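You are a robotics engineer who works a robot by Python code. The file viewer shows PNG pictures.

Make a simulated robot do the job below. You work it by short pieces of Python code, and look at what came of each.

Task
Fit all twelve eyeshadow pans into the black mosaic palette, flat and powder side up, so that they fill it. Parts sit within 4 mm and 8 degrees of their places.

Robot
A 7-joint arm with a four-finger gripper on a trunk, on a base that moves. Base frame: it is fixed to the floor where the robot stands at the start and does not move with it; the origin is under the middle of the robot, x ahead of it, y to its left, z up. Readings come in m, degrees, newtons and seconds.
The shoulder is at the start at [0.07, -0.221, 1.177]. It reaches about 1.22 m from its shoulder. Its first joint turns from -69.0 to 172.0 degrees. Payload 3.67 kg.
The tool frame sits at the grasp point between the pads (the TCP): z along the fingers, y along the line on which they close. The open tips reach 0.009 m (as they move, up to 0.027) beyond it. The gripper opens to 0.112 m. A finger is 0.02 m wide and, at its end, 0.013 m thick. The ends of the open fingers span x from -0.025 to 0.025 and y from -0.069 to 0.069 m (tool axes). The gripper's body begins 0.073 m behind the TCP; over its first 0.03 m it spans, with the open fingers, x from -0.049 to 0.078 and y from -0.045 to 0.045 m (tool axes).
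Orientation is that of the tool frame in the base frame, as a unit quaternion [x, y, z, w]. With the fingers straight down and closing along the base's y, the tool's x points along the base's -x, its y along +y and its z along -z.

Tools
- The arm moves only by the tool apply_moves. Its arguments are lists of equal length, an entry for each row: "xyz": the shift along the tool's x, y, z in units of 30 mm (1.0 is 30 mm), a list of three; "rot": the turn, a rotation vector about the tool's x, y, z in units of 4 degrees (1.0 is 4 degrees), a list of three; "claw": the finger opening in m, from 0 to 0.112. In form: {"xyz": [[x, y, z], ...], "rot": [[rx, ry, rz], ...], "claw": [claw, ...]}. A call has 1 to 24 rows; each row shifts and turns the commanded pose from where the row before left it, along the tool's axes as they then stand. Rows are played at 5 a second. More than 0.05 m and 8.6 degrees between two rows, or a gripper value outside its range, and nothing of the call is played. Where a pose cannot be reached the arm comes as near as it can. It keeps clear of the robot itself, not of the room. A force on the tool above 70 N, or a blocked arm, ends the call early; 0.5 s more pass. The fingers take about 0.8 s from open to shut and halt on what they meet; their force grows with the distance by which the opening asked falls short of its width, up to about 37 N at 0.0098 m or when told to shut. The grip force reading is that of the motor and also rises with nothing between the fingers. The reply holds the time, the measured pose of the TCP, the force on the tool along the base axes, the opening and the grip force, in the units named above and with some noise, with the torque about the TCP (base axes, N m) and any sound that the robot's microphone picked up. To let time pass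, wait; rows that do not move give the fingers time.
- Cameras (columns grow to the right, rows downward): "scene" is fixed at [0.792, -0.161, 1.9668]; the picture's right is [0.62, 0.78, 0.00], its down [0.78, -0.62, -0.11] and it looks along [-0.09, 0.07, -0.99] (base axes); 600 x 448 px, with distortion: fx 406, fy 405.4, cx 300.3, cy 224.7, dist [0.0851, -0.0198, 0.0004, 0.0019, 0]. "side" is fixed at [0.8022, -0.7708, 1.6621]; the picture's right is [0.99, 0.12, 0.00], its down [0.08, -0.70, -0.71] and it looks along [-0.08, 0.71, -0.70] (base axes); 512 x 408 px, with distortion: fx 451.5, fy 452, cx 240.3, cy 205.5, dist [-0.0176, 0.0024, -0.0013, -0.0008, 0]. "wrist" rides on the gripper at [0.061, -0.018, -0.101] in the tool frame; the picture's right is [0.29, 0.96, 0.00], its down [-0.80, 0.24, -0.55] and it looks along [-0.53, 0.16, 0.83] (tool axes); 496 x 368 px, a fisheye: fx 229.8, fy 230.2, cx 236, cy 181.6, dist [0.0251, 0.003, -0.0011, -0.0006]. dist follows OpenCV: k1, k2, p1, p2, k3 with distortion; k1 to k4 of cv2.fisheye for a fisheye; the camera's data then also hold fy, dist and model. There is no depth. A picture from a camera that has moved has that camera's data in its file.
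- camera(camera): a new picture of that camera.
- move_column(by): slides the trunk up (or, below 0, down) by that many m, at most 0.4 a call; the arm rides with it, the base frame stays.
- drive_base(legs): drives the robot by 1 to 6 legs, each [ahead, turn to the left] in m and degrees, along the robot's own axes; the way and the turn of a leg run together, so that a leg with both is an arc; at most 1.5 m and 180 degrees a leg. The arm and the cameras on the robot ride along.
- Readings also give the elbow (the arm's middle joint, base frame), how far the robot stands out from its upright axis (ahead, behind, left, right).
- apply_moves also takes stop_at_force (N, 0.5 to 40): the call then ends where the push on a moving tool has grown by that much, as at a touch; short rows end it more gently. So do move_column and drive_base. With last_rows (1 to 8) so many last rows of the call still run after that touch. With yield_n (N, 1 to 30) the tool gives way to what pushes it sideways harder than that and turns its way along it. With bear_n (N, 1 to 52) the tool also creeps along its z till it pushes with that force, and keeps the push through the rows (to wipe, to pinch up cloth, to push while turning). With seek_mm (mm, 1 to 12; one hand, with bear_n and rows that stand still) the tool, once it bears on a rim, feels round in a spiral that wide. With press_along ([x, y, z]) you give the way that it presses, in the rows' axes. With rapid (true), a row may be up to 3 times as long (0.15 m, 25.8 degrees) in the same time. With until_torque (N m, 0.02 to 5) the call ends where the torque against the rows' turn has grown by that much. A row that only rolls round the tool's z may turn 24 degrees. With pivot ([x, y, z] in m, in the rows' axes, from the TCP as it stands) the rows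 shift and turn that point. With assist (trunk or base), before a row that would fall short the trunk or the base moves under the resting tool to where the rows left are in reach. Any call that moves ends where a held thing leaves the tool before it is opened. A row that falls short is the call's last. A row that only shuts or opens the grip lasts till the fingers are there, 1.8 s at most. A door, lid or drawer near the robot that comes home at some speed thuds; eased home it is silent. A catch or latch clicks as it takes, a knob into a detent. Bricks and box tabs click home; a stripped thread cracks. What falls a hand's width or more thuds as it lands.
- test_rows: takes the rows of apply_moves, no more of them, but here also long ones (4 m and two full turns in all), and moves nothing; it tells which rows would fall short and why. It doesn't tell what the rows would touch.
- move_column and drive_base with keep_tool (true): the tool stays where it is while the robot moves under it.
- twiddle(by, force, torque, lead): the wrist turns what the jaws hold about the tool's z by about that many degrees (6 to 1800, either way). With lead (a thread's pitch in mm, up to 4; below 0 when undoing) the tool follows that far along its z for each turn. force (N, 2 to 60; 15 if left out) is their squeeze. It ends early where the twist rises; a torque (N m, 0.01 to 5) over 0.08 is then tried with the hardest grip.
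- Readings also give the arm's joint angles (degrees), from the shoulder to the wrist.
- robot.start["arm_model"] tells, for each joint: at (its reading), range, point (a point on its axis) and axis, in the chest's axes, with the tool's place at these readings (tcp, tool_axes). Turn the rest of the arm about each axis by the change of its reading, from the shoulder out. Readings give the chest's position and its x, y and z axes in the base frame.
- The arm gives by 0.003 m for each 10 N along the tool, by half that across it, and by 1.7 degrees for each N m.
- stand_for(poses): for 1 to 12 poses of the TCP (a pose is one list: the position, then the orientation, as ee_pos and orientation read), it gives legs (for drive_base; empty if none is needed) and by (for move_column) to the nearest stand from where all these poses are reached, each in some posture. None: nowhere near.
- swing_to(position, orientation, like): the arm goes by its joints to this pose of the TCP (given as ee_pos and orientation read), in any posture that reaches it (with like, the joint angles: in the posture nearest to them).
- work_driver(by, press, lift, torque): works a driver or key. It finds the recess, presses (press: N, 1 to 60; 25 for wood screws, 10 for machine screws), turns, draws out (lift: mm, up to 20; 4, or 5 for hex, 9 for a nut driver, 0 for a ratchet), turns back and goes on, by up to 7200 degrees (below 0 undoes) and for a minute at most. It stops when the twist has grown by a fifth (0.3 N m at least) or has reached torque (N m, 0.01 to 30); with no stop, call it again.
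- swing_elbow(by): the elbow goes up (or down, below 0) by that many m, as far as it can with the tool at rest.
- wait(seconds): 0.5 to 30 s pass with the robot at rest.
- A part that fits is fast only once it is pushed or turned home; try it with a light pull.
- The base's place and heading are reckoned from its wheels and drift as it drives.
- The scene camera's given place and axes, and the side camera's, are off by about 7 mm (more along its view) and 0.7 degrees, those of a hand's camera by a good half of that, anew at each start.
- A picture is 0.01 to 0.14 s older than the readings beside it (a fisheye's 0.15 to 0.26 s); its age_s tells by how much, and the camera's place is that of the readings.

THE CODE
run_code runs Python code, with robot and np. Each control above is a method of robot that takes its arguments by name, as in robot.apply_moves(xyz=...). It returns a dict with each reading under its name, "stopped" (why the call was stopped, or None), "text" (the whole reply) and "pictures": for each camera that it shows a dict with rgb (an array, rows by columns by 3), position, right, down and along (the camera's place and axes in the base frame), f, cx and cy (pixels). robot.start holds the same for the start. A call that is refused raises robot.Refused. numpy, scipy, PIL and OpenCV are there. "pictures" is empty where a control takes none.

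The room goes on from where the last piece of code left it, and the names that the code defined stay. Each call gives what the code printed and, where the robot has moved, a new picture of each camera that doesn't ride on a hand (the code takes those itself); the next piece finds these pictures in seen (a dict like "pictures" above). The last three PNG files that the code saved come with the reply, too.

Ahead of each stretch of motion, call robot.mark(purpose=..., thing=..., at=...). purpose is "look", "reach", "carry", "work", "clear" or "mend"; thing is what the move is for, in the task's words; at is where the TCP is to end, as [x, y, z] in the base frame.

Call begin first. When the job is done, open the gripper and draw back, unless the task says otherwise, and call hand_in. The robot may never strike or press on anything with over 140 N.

Request:
begin()

```text
The code runs in /workdir/runs/start0.
time: 0.0
ee_pos: [0.6903, -0.2482, 1.1505]
orientation: [0.001, 1.0, 0.0, 0.0]
contact_force: [0.2, 0.5, -0.1]
moment: [-0.01, -0.01, 0.0]
gripper_width: 0.112
finger_force: 0.0
joint angles: [158.4, 4.7, 0.8, 107.5, -6.0, -51.0, 2.8]
elbow: [0.2931, -0.2627, 1.6412]
trunk travel left (down, up): [-0.625, 0.215]
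robot x, y, heading: [0.0011, -0.0003, 0.1]
stands out: [0.747, 0.28, 0.3, 0.326]
chest position: [0.0003, -0.0002, 1.1767]
chest axes: [[1.0, 0.0, -0.0002], [0.0, 1.0, 0.0003], [0.0002, -0.0003, 1.0]]
at 0 s; pictures: scene, side
```

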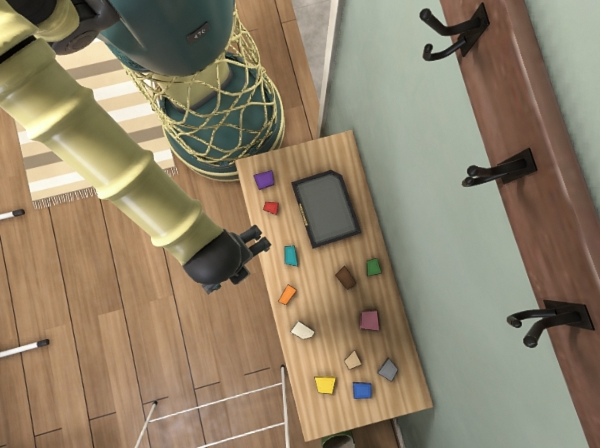

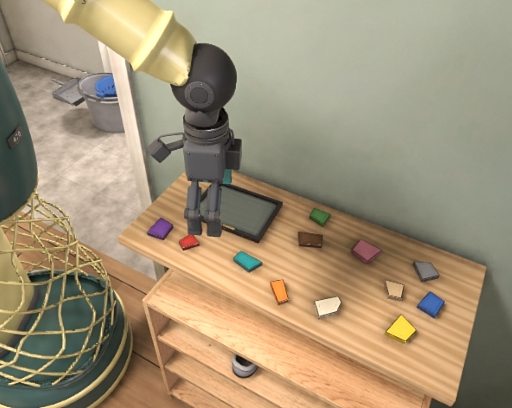

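```python
import numpy as np, cv2
from PIL import Image
print(robot.start.keys())
print(robot.start['arm_model'])
for k,v in robot.start['pictures'].items():
    print(k,{a:(b if a!='rgb' else b.shape) for a,b in v.items()})
w=robot.camera(camera='wrist')
print(w['text'])
p=w['pictures']['wrist']
print({a:(b if a!='rgb' else b.shape) for a,b in p.items()})
def save(im,name,s=1,crop=None):
    im=np.asarray(im)
    if crop: im=im[crop[1]:crop[3],crop[0]:crop[2]]
    im=cv2.resize(im,None,fx=s,fy=s,interpolation=cv2.INTER_CUBIC)
    Image.fromarray(im).save(name)
save(p['rgb'],'w.png',2)
save(robot.start['pictures']['scene']['rgb'],'sc.png',4,(220,120,450,448))
save(robot.start['pictures']['side']['rgb'],'si.png',3.5,(110,160,500,408))
```

```text
dict_keys(['stopped', 'text', 'time', 'ee_pos', 'orientation', 'contact_force', 'moment', 'gripper_width', 'finger_force', 'joint angles', 'elbow', 'trunk travel left (down, up)', 'robot x, y, heading', 'stands out', 'chest position', 'chest axes', 'pictures', 'arm_model'])
{'at': [158.37, 4.67, 0.83, 107.5, -5.98, -51.03, 2.82], 'range': [[-66.0, 170.0], [-23.0, 147.0], [-147.0, 147.0], [2.0, 144.0], [-164.0, 164.0], [-115.0, 115.0], [-172.0, 172.0]], 'point': [[0.0698, -0.1358, 0.0001], [0.0698, -0.2211, 0.0002], [0.1271, -0.2338, 0.1447], [0.2948, -0.2628, 0.4686], [0.4371, -0.2596, 0.4002], [0.6905, -0.2472, 0.195], [0.6905, -0.2472, 0.14]], 'axis': [[0.0, -1.0, 0.0003], [0.9297, -0.0001, -0.3684], [0.3672, -0.0812, 0.9266], [0.0165, 0.9966, 0.0808], [0.7766, 0.0381, -0.6289], [0.0493, -0.9988, 0.0003], [0.0001, -0.0003, -1.0]], 'slides': [False, False, False, False, False, False, False], 'tcp': [0.6906, -0.2472, -0.0265], 'tool_axes': [[-1.0, 0.0, -0.0001], [0.0, 1.0, -0.0003], [0.0001, -0.0003, -1.0]]}
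scene {'position': array([ 0.792 , -0.161 ,  1.9668]), 'right': array([0.624 , 0.7814, 0.    ]), 'down': array([ 0.7767, -0.6202, -0.11  ]), 'along': array([-0.086 ,  0.0687, -0.9939]), 'f': 406.0, 'cx': 300.3, 'cy': 224.7, 'fy': 405.4, 'dist': array([ 0.0851, -0.0198,  0.0004,  0.0019,  0.    ]), 'model': 'radial', 'age_s': 0.028, 'rgb': (448, 600, 3)}
wrist {'position': array([ 0.63  , -0.2676,  1.2515]), 'right': array([-0.2871,  0.9579, -0.0019]), 'down': array([0.7975, 0.2402, 0.5535]), 'along': array([ 0.5307,  0.1574, -0.8329]), 'f': 229.8, 'cx': 236.0, 'cy': 181.6, 'fy': 230.2, 'dist': array([ 0.0251,  0.003 , -0.0011, -0.0006]), 'model': 'fisheye', 'age_s': 0.206, 'rgb': (368, 496, 3)}
side {'position': array([ 0.8022, -0.7708,  1.6621]), 'right': array([0.9932, 0.1166, 0.    ]), 'down': array([ 0.082 , -0.6987, -0.7107]), 'along': array([-0.0829,  0.7059, -0.7035]), 'f': 451.5, 'cx': 240.3, 'cy': 205.5, 'fy': 452.0, 'dist': array([-0.0176,  0.0024, -0.0013, -0.0008,  0.    ]), 'model': 'radial', 'age_s': 0.025, 'rgb': (408, 512, 3)}
taken
{'position': array([ 0.63  , -0.2676,  1.2515]), 'right': array([-0.2871,  0.9579, -0.0019]), 'down': array([0.7975, 0.2402, 0.5535]), 'along': array([ 0.5307,  0.1574, -0.8329]), 'f': 229.8, 'cx': 236.0, 'cy': 181.6, 'fy': 230.2, 'dist': array([ 0.0251,  0.003 , -0.0011, -0.0006]), 'model': 'fisheye', 'age_s': 0.206, 'rgb': (368, 496, 3)}
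at 0 s; pictures: w.png, sc.png, si.png
```

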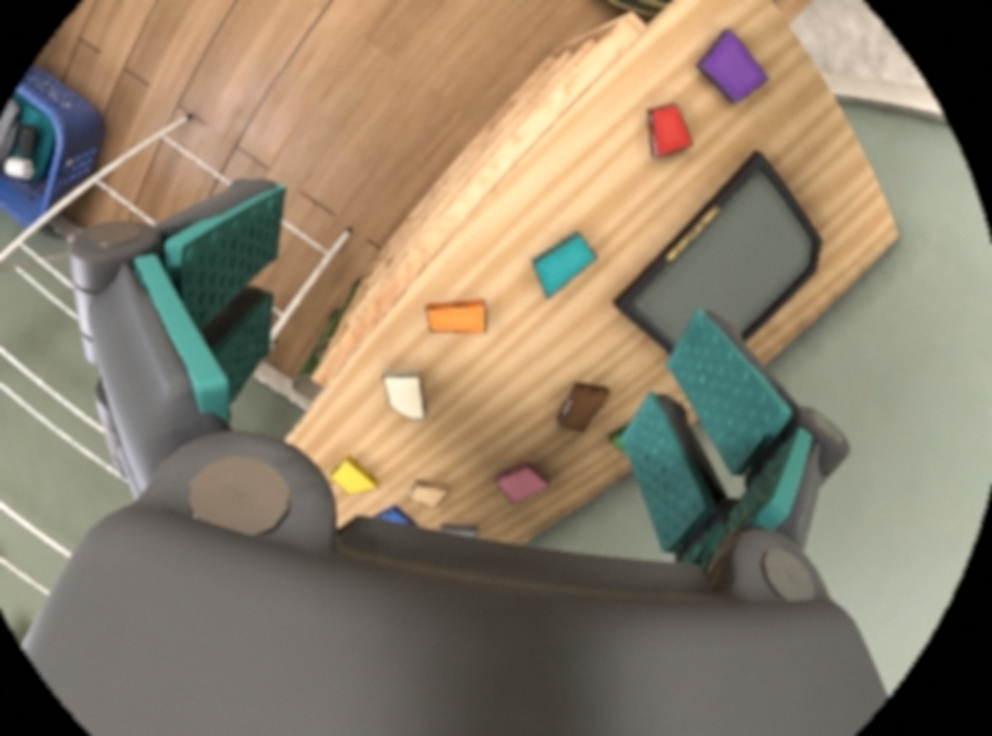

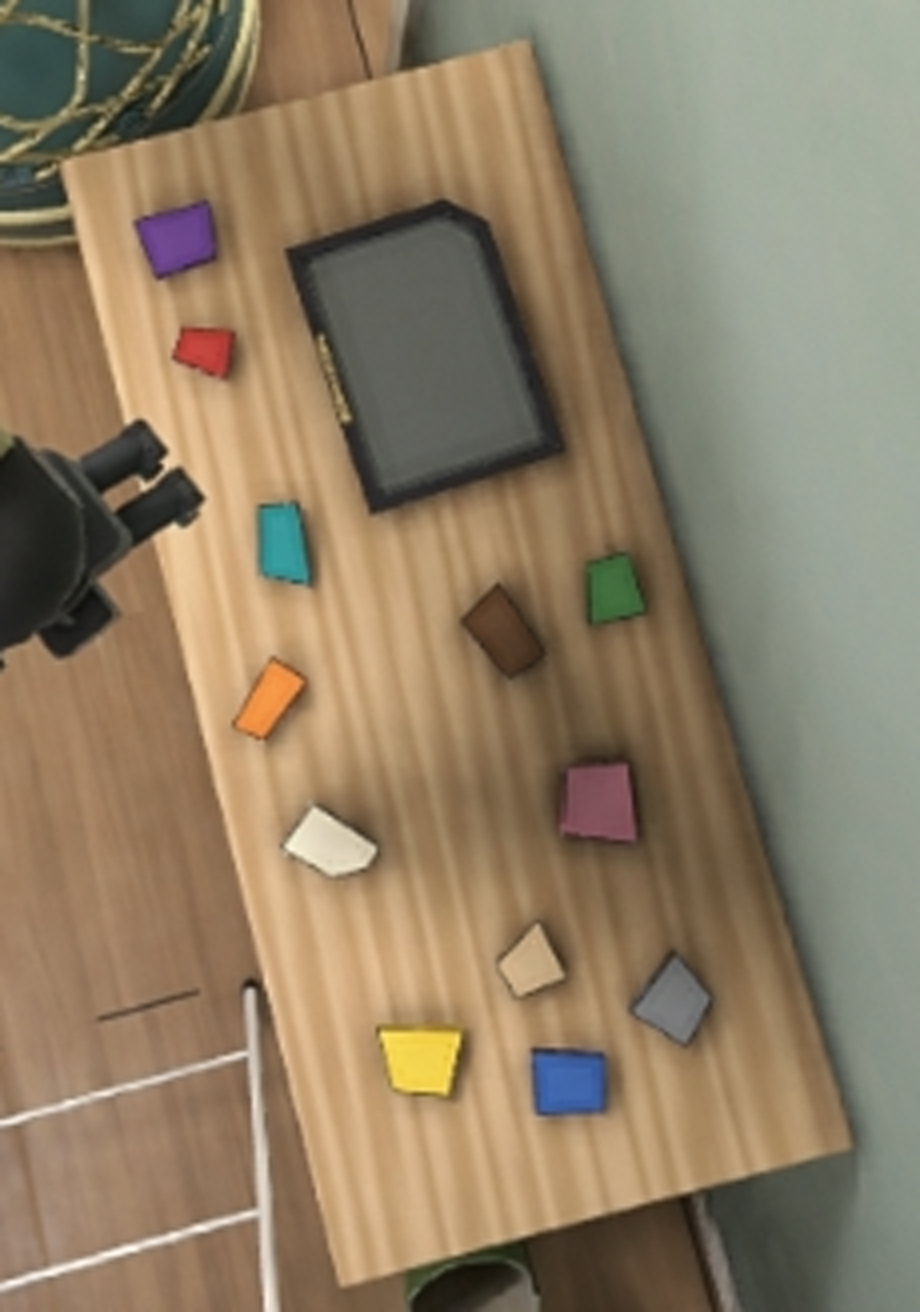

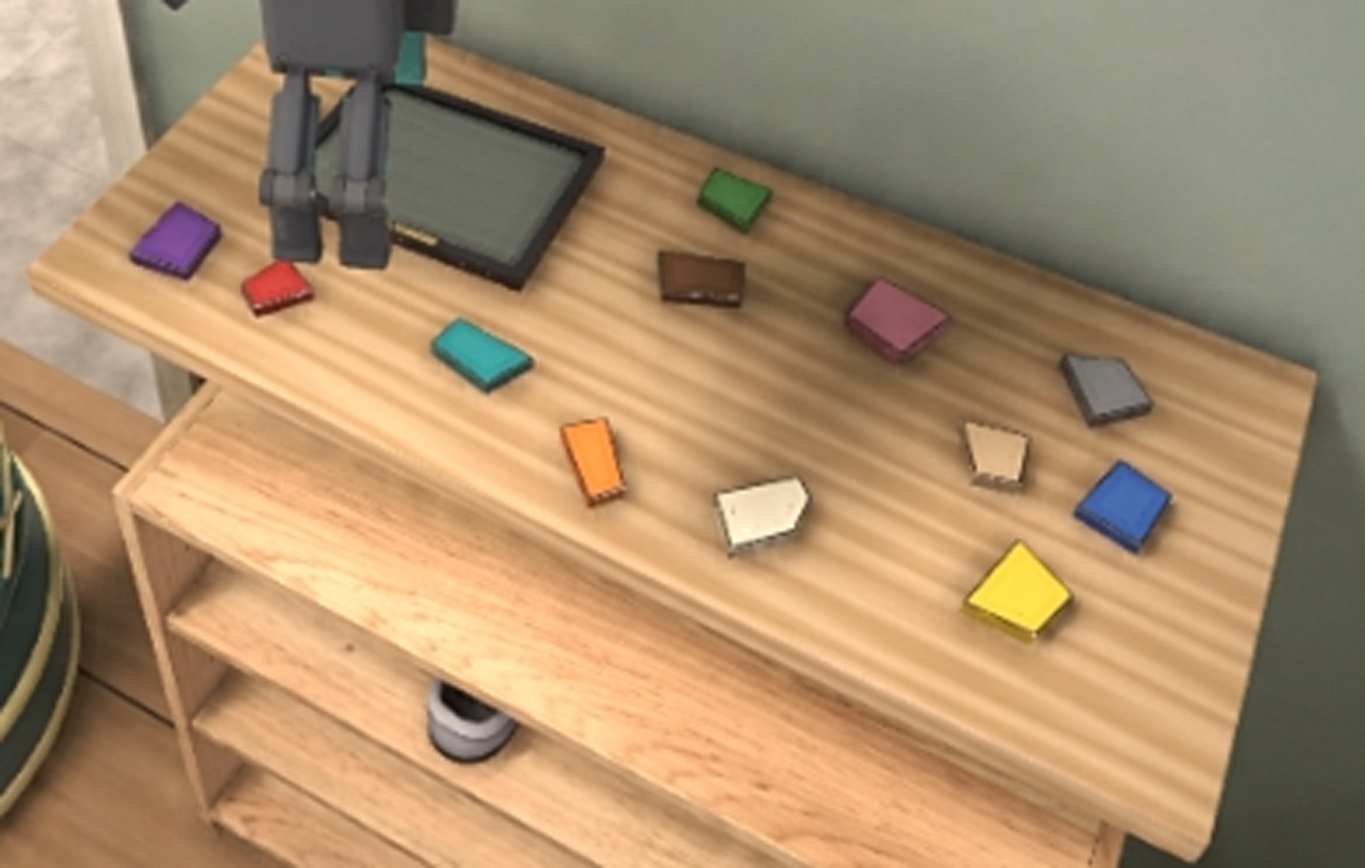

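```python
import pickle
def grab(cam,n=8):
    ims=[];
    for i in range(n):
        p=robot.camera(camera=cam)['pictures'][cam]; ims.append(p['rgb'].astype(np.float32))
    q=dict(p); q['rgb']=np.mean(ims,0); q['std']=np.std(ims,0).mean()
    return q
S0=grab('scene',16);D0=grab('side',16);W0=grab('wrist',16)
print(S0['std'],D0['std'],W0['std'])
def Rc(c): return np.array([c['right'],c['down'],c['along']])
def proj(c,P):
    P=np.asarray(P,float); sh=P.shape[:-1]; P=P.reshape(-1,3)
    Q=(P-c['position'])@Rc(c).T
    d=c['dist']
    if c['model']=='fisheye':
        r=np.hypot(Q[:,0],Q[:,1]); th=np.arctan2(r,Q[:,2]); t2=th*th
        td=th*(1+d[0]*t2+d[1]*t2**2+d[2]*t2**3+d[3]*t2**4)
        x=Q[:,0]/np.maximum(r,1e-12)*td; y=Q[:,1]/np.maximum(r,1e-12)*td
    else:
        a=Q[:,0]/Q[:,2]; b=Q[:,1]/Q[:,2]; r2=a*a+b*b
        k=1+d[0]*r2+d[1]*r2**2+d[4]*r2**3
        x=a*k+2*d[2]*a*b+d[3]*(r2+2*a*a); y=b*k+d[2]*(r2+2*b*b)+2*d[3]*a*b
    return np.stack([c['f']*x+c['cx'],c['fy']*y+c['cy']],-1).reshape(*sh,2)
def ray(c,uv):
    uv=np.asarray(uv,float).reshape(-1,2)
    K=np.array([[c['f'],0,c['cx']],[0,c['fy'],c['cy']],[0,0,1]])
    if c['model']=='fisheye':
        x=(uv[:,0]-c['cx'])/c['f']; y=(uv[:,1]-c['cy'])/c['fy']; td=np.hypot(x,y); th=td.copy(); d=c['dist']
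        for i in range(20):
            t2=th*th; th=td/(1+d[0]*t2+d[1]*t2**2+d[2]*t2**3+d[3]*t2**4)
        s=np.sin(th)/np.maximum(td,1e-12)
        q=np.stack([x*s,y*s,np.cos(th)],1)
    else:
        n=cv2.undistortPoints(uv.reshape(-1,1,2),K,np.array(c['dist'])).reshape(-1,2)
        q=np.c_[n,np.ones(len(n))]
    v=q@Rc(c); return v/np.linalg.norm(v,axis=1,keepdims=True)
def onz(c,uv,z):
    v=ray(c,uv); t=(z-c['position'][2])/v[:,2]; return c['position']+v*t[:,None]
def tri(obs):
    A=np.zeros((3,3));b=np.zeros(3)
    for c,uv in obs:
        v=ray(c,uv)[0]; M=np.eye(3)-np.outer(v,v); A+=M;b+=M@c['position']
    P=np.linalg.solve(A,b)
    return P,[np.round(proj(c,P)-uv,1) for c,uv in obs]
sc={'purple':(178,239),'red':(206,350),'teal':(284,542),'orange':(270,698),'white':(329,843),'yellow':(420,1058),'blue':(569,1081),'gray':(673,1000),'tan':(532,962),'pink':(599,801),'brown':(503,631),'green':(615,590)}
si={'purple':(177,237),'red':(277,284),'teal':(480,351),'orange':(592,456),'white':(762,510),'yellow':(1019,587),'blue':(1124,502),'gray':(1105,385),'tan':(997,451),'pink':(895,315),'brown':(702,274),'green':(735,195)}
wr={'purple':(733,67),'red':(670,130),'teal':(565,264),'orange':(457,317),'white':(405,395),'yellow':(353,477),'tan':(429,492),'pink':(522,483),'brown':(583,407)}
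for k in sc:
    a=(np.array(sc[k])+.5)/4-.5+[220,120]; b=(np.array(si[k])+.5)/3.5-.5+[110,160]
    P,r=tri([(S0,a),(D0,b)]); print(k,P.round(4),r)
    if k in wr:
        P,r=tri([(S0,a),(D0,b),(W0,(np.array(wr[k])+.5)/2-.5)]); print('    ',P.round(4),r)
u8=lambda a:np.clip(a,0,255).astype(np.uint8)
save(u8(S0['rgb']),'sc.png',5,(235,150,420,420))
```

```text
0.7304803 0.7752345 5.6958704
purple [ 0.5374 -0.0861  0.8862] [array([-0.9, -0.9]), array([1.4, 0.2])]
     [ 0.5356 -0.0851  0.888 ] [array([-1. , -1.8]), array([ 0.7, -0.7]), array([-2.5,  1.4])]
red [ 0.6101 -0.1181  0.8855] [array([-0.5, -0.6]), array([0.9, 0.1])]
     [ 0.6079 -0.1157  0.8851] [array([-0.3, -1.7]), array([ 0.2, -0.7]), array([-3. ,  1.2])]
teal [ 0.7452 -0.1572  0.8853] [array([-0.2, -0.3]), array([0.4, 0. ])]
     [ 0.7444 -0.1546  0.8833] [array([ 0.4, -1.1]), array([ 0.1, -0.4]), array([-2. ,  0.1])]
orange [ 0.8192 -0.2278  0.8859] [array([-0.2, -0.3]), array([0.5, 0. ])]
     [ 0.8192 -0.2271  0.8852] [array([-0. , -0.5]), array([ 0.5, -0.1]), array([-0.5, -0.1])]
white [ 0.9164 -0.255   0.888 ] [array([0.1, 0.1]), array([-0.2, -0. ])]
     [ 0.9166 -0.2543  0.888 ] [array([ 0.4, -0.1]), array([-0.1, -0.4]), array([-0.6, -0.4])]
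yellow [ 1.054  -0.2917  0.8927] [array([0.2, 0.3]), array([-0.4, -0.1])]
     [ 1.0545 -0.2904  0.8909] [array([ 0.7, -0.1]), array([-0.5, -0.1]), array([-0.7, -0.1])]
blue [ 1.1229 -0.2271  0.8892] [array([0.1, 0.1]), array([-0.2, -0. ])]
gray [ 1.1255 -0.1442  0.8911] [array([0.1, 0.1]), array([-0.1, -0. ])]
tan [ 1.0541 -0.1995  0.8892] [array([0.2, 0.2]), array([-0.4, -0. ])]
     [ 1.0544 -0.1979  0.8879] [array([ 0.7, -0.2]), array([-0.4, -0.3]), array([-0.8, -0.2])]
pink [ 1.0032 -0.1018  0.8899] [array([-0.1, -0.1]), array([ 0.1, -0. ])]
     [ 1.003  -0.0998  0.8905] [array([ 0.6, -0.6]), array([ 0. , -0.9]), array([-1.5, -0.6])]
brown [ 0.8812 -0.0811  0.8897] [array([-0. , -0.1]), array([ 0.1, -0. ])]
     [ 0.8806 -0.0783  0.8885] [array([ 0.6, -0.9]), array([-0.2, -0.6]), array([-1.9, -0.1])]
green [ 0.9045 -0.0066  0.8895] [array([-0.4, -0.6]), array([0.7, 0. ])]
at 0 s; pictures: sc.png
```

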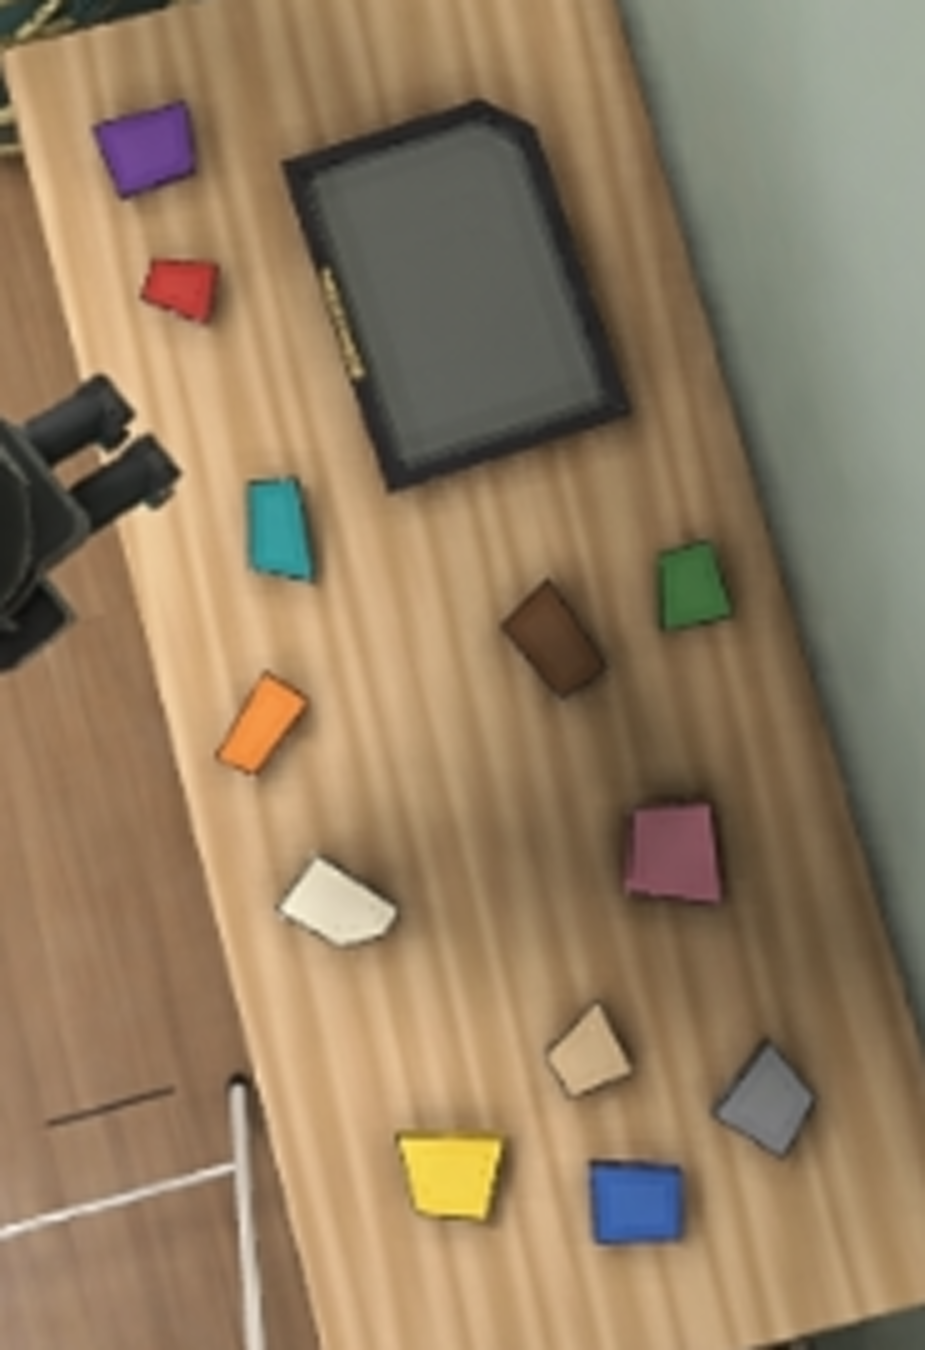

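```python
def ortho(c,z,x0,x1,y0,y1,res=0.0005,interp=cv2.INTER_CUBIC):
    xs=np.arange(x0,x1,res); ys=np.arange(y1,y0,-res)
    X,Y=np.meshgrid(xs,ys); P=np.stack([X,Y,np.full_like(X,z)],-1)
    uv=proj(c,P).astype(np.float32)
    return cv2.remap(np.asarray(c['rgb'],np.float32),uv[...,0],uv[...,1],interp)
for c,n in((S0,'a'),(D0,'b'),(W0,'c')):
    Image.fromarray(u8(ortho(c,0.888,0.47,1.22,-0.36,0.12,0.0005))).save(n+'.png')
```

```text
at 0 s; pictures: a.png, b.png, c.png
```

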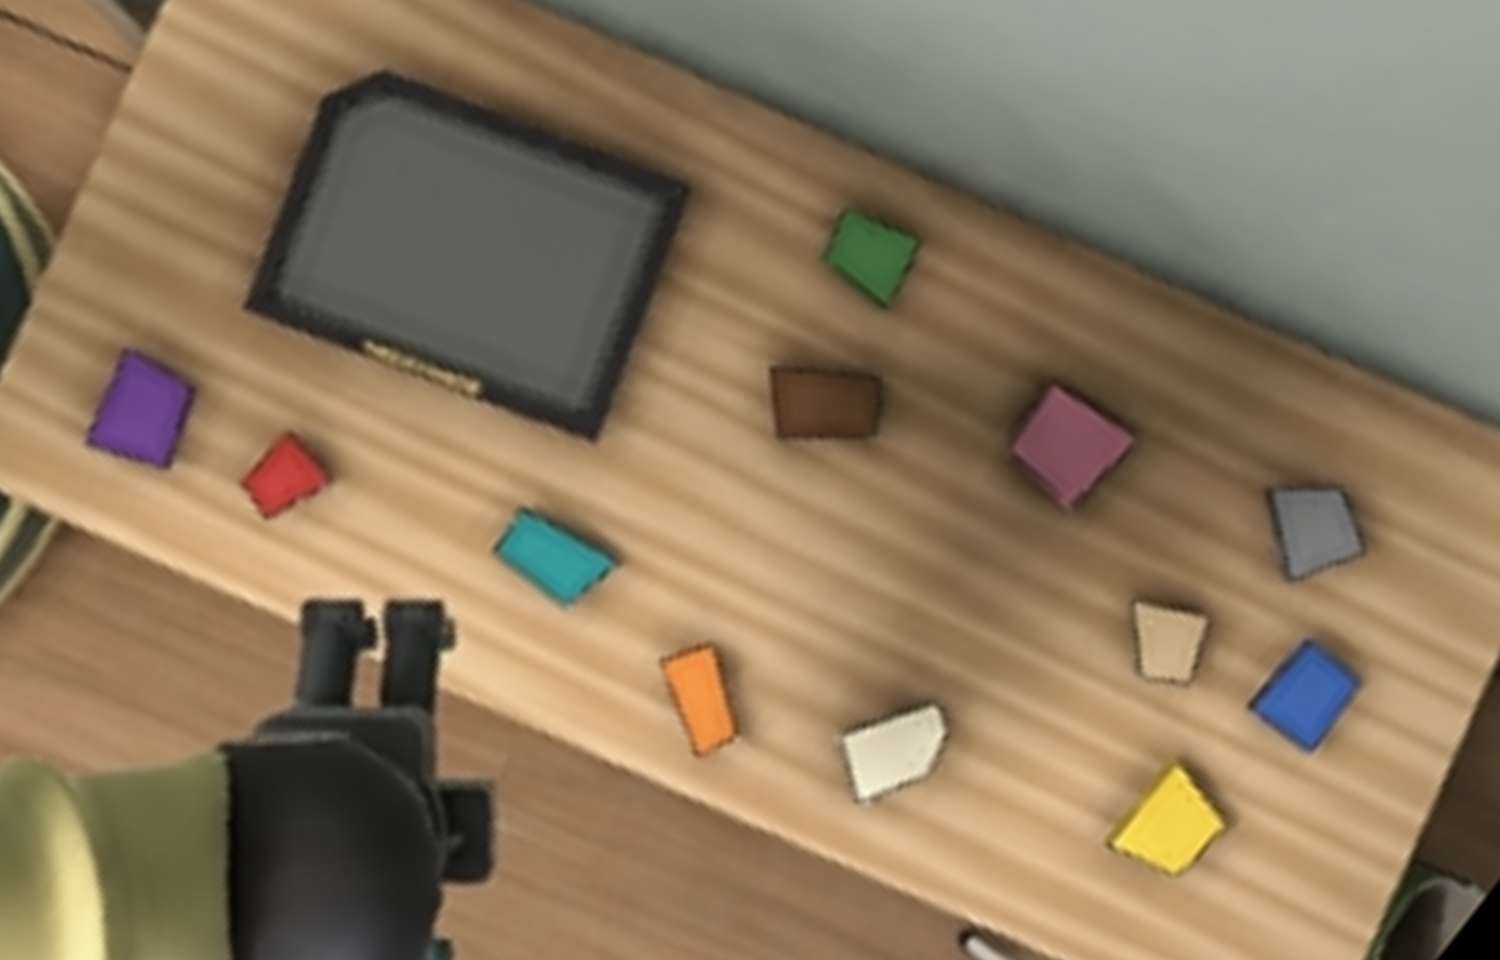

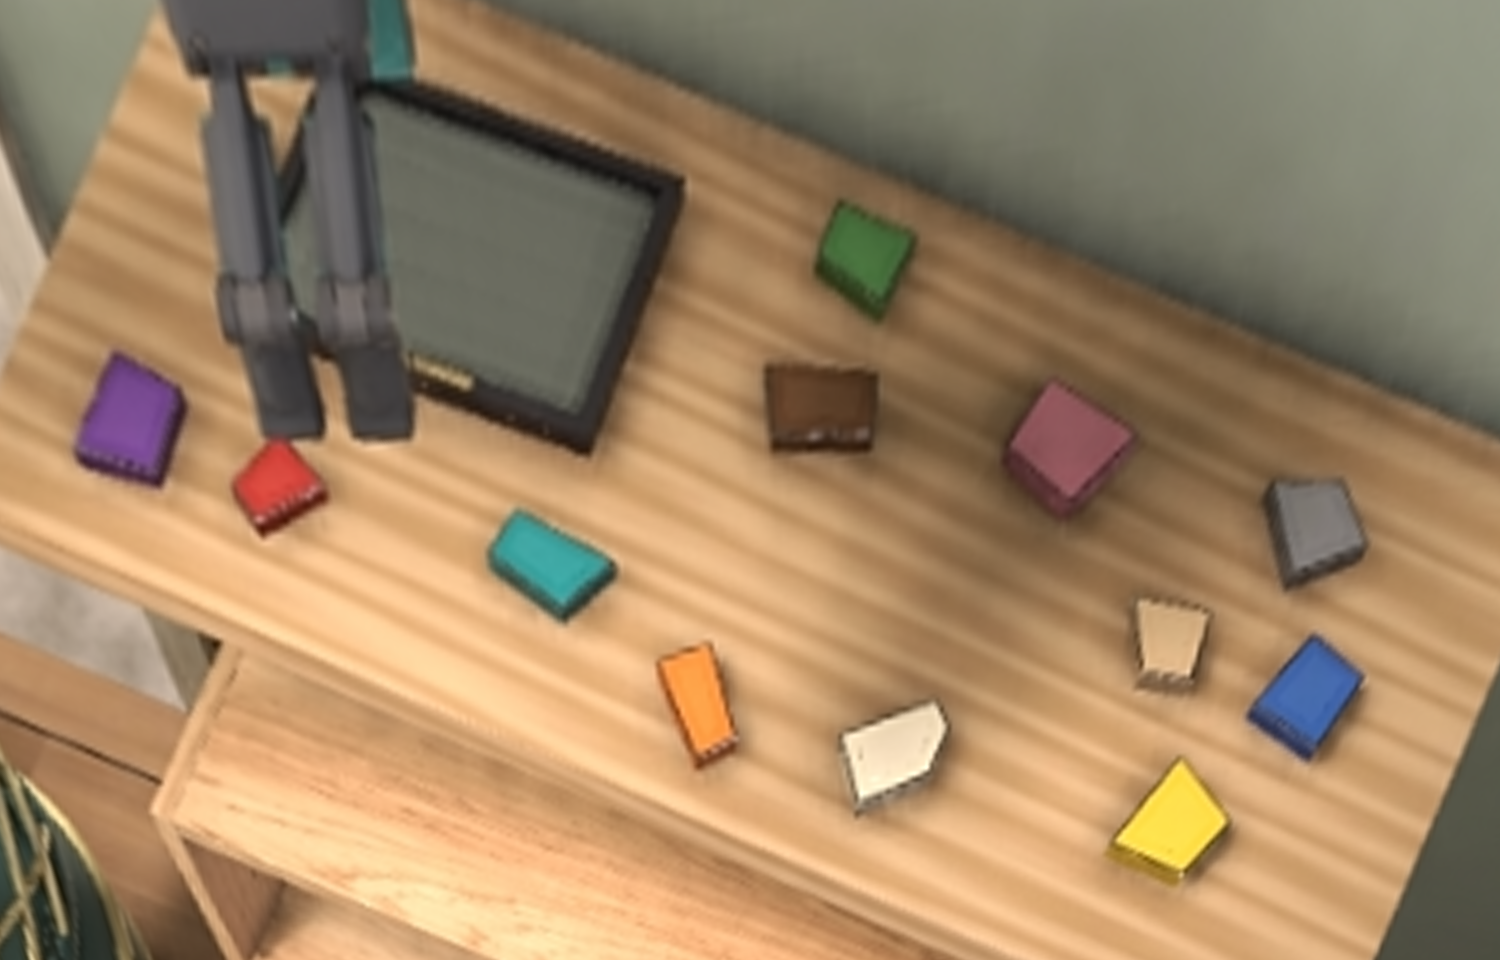

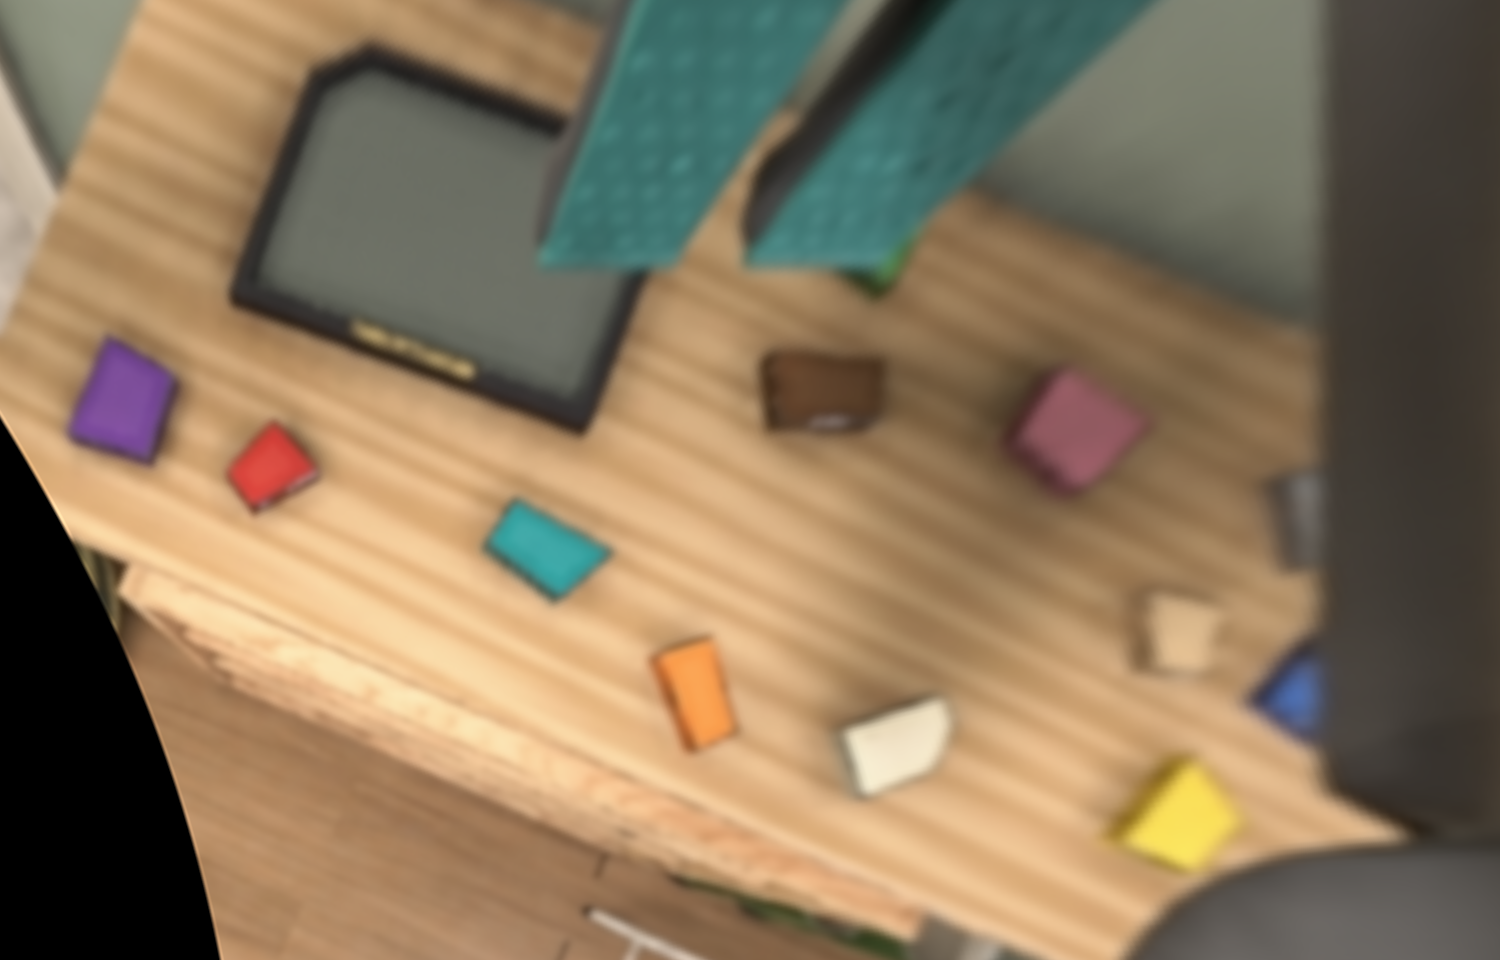

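```python
px={'purple':[(127,348),(196,388),(168,468),(86,443)],
'red':[(291,432),(331,481),(267,518),(242,483)],
'teal':[(525,508),(621,560),(567,606),(493,549)],
'orange':[(661,660),(714,644),(738,737),(698,757)],
'white':[(840,737),(938,703),(948,735),(927,777),(860,803)],
'yellow':[(1179,761),(1227,824),(1177,877),(1106,845)],
'blue':[(1311,639),(1361,684),(1312,752),(1250,707)],
'gray':[(1269,488),(1343,487),(1365,551),(1290,580)],
'tan':[(1133,601),(1209,611),(1190,684),(1141,681)],
'pink':[(1057,384),(1136,438),(1068,509),(1011,451)],
'brown':[(770,366),(881,373),(877,436),(778,439)],
'green':[(847,208),(920,238),(886,308),(823,260)]}
P0={k:np.array([(0.47+u*.0005,0.12-v*.0005) for u,v in p])[::-1] for k,p in px.items()}
def area(p): return 0.5*np.sum(p[:,0]*np.roll(p[:,1],-1)-p[:,1]*np.roll(p[:,0],-1))
def desc(p):
    e=np.roll(p,-1,0)-p; L=np.linalg.norm(e,axis=1); a=np.degrees(np.arctan2(e[:,1],e[:,0]))
    ang=180-((a-np.roll(a,1))%360)
    return np.round(L*1000,1),np.round(ang,1)
for k,p in P0.items(): print(k,round(area(p)*1e6),*desc(p))
print(sum(area(p) for p in P0.values())*1e6)
for c,n in((S0,'a'),(D0,'b')):
    t=[]
    for k,p in P0.items():
        m=p.mean(0); t.append(u8(ortho(c,0.888,m[0]-.045,m[0]+.045,m[1]-.045,m[1]+.045,0.00025,cv2.INTER_LANCZOS4))[:360,:360])
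    Image.fromarray(np.vstack([np.hstack(t[i*4:i*4+4]) for i in range(3)])).save(n+'.png')
Image.fromarray(u8(ortho(S0,0.888,0.57,0.84,-0.12,0.1,0.00025)*2)).save('c.png')
```

```text
purple 1932 [42.9 42.4 39.9 51.7] [ 83.6  92.3 100.8  83.2]
red 951 [21.5 37.  31.6 35.4] [100.6  95.5  80.8  83.1]
teal 1510 [46.7 35.5 54.6 26. ] [ 89.6 102.   68.9  99.5]
orange 1242 [22.4 48.  27.7 51.9] [ 84.3 102.1  87.7  85.9]
white 1614 [35.9 23.5 16.8 51.9 34.5] [ 85.6 137.8 136.1  88.2  92.3]
yellow 1749 [38.9 36.4 39.6 55.6] [ 73.3 109.1  99.4  78.3]
blue 1571 [38.3 41.9 33.6 45.7] [84.1 89.8 96.2 89.9]
gray 1533 [40.2 33.8 37.  47.2] [ 81.7  92.2 108.2  77.9]
tan 1204 [24.5 37.7 38.3 40.2] [ 99.2 101.1  82.9  76.8]
pink 1971 [40.7 49.2 47.8 40.6] [101.   88.3  80.6  90.1]
brown 1784 [49.5 31.6 55.6 36.7] [94.5 95.4 90.  80.1]
green 1320 [39.6 38.9 39.5 28.6] [102.5  78.6  86.4  92.4]
18380.874999999993
at 0 s; pictures: a.png, b.png, c.png
```

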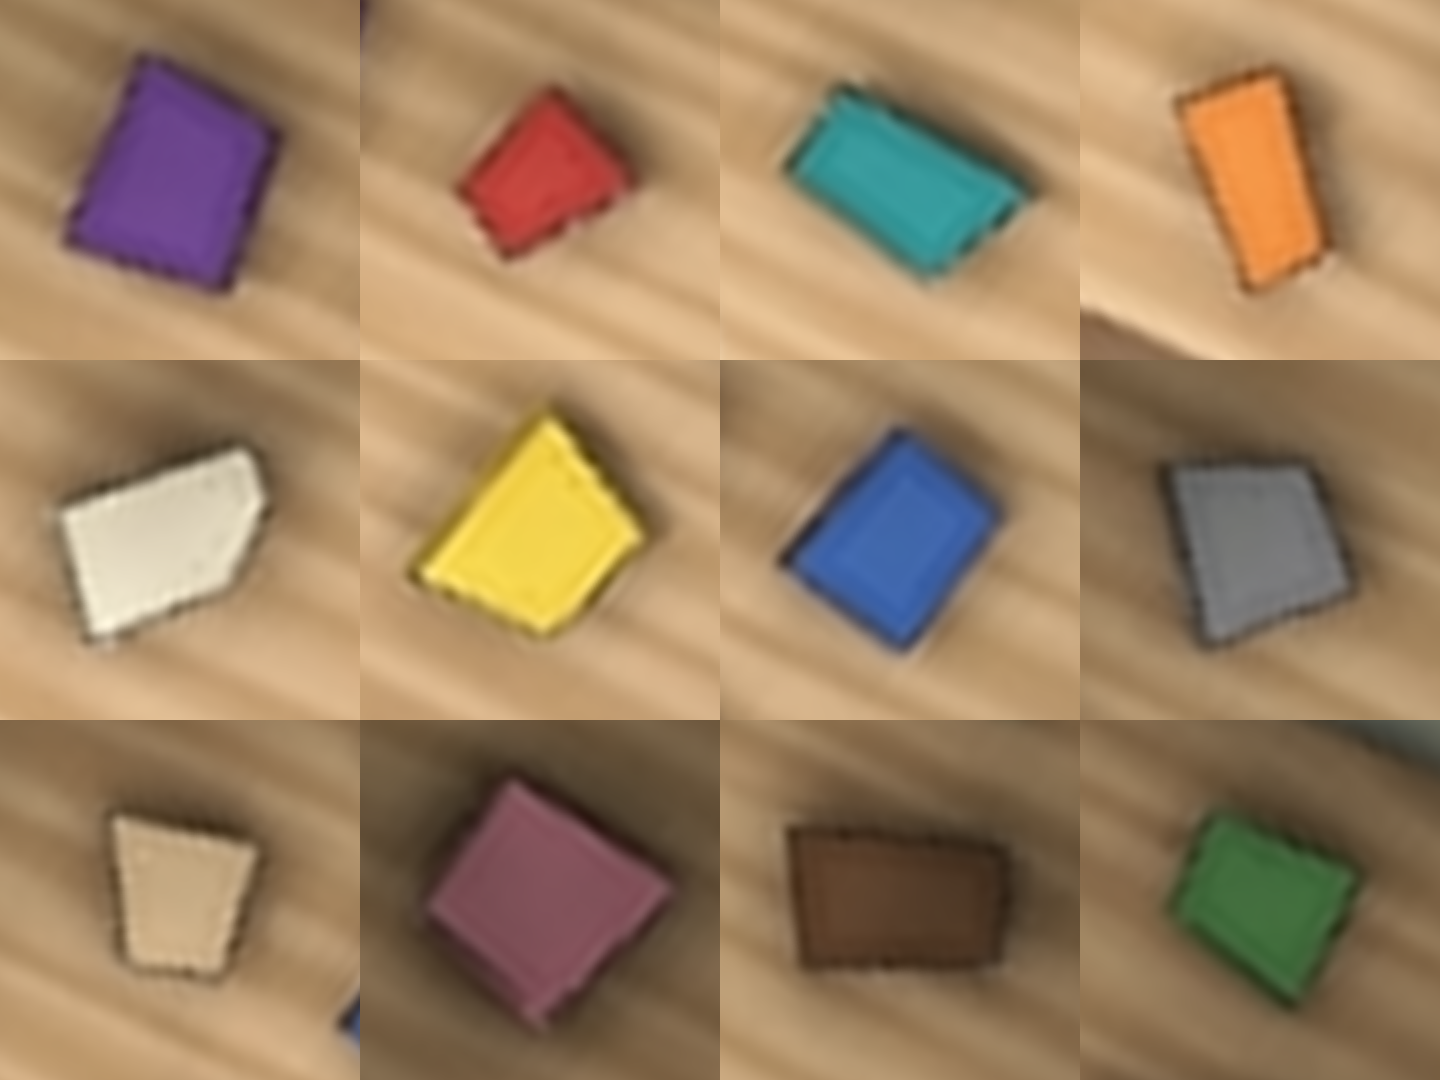

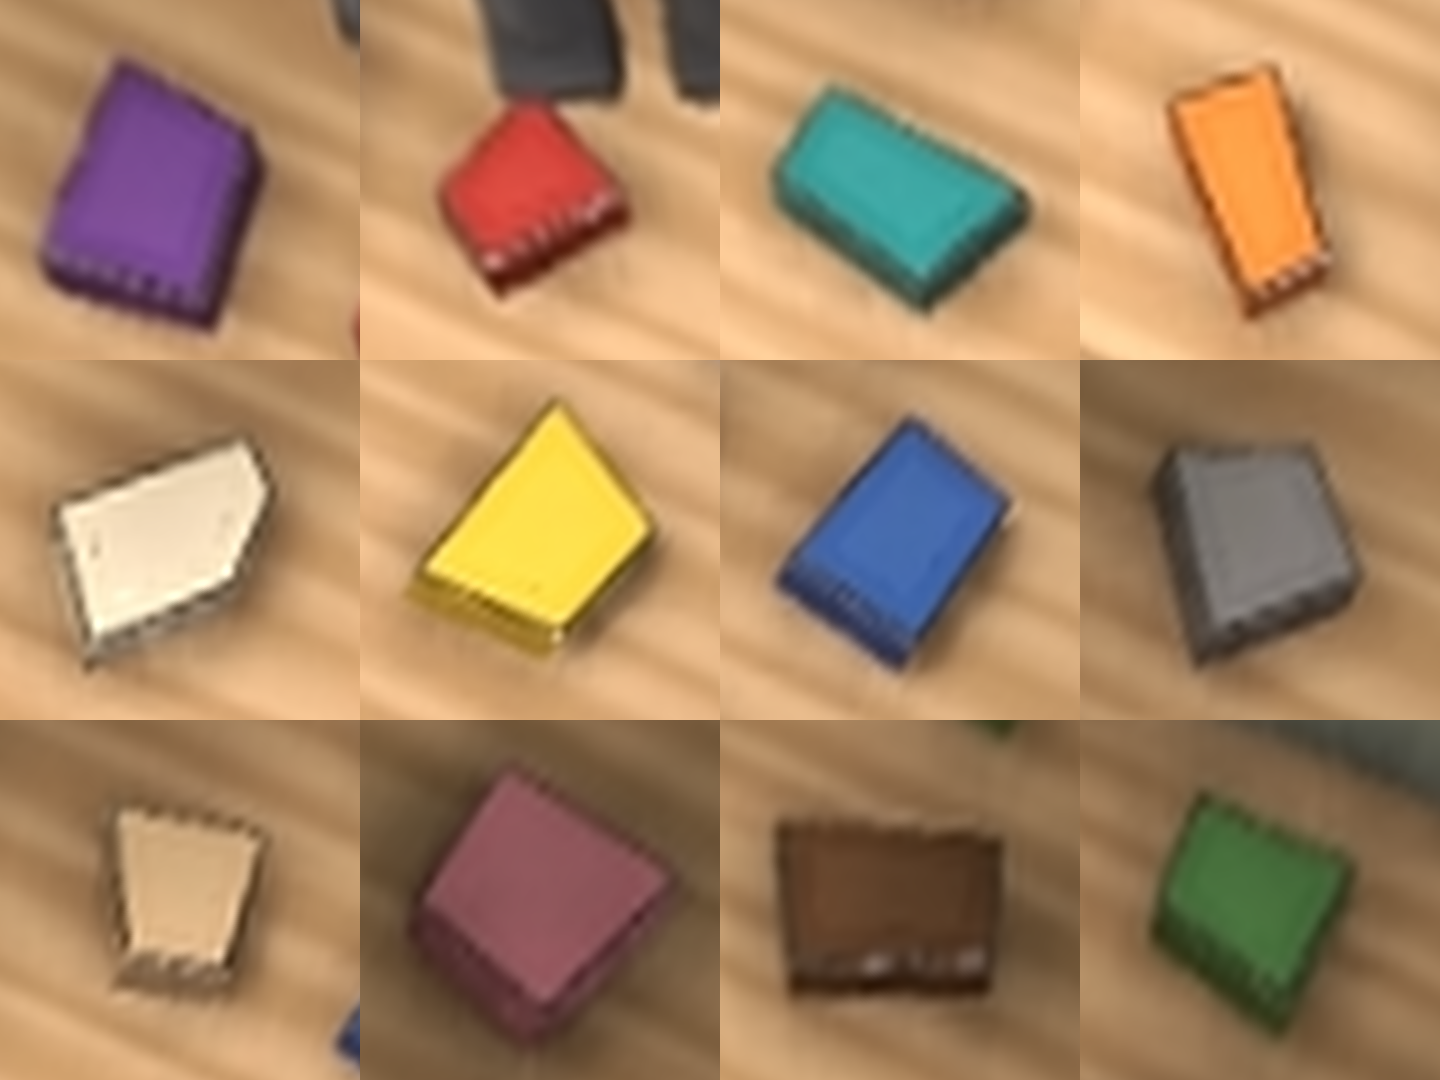

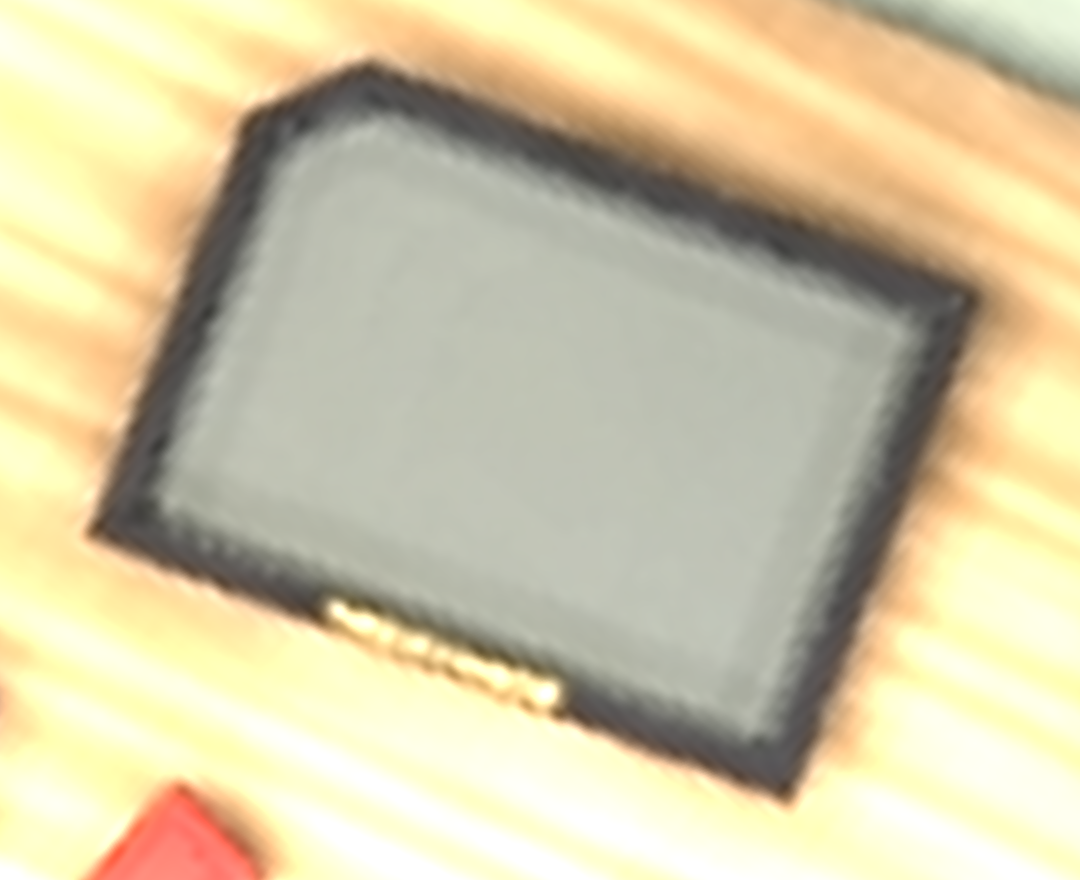

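```python
save(u8(S0['rgb']),'a.png',2.5)
save(u8(D0['rgb']),'b.png',2.8)
Image.fromarray(u8(ortho(S0,0.0,-0.6,2.0,-1.4,0.9,0.002))).save('c.png')
from scipy.spatial.transform import Rotation as Rot
def qdown(yaw):  # yaw about base z applied to the start orientation
    return (Rot.from_euler('z',yaw,degrees=True)*Rot.from_quat([0,1,0,0]))
poses=[list(np.r_[p.mean(0),0.905])+list(qdown(0).as_quat()) for p in P0.values()]
print(robot.stand_for(poses=poses)['text'])
```

```text
legs: [[0.0, -45.0], [0.2121, 0.0], [0.0, 60.0]]
by: 0.1
at 0 s; pictures: scene, side, a.png, b.png, c.png
```

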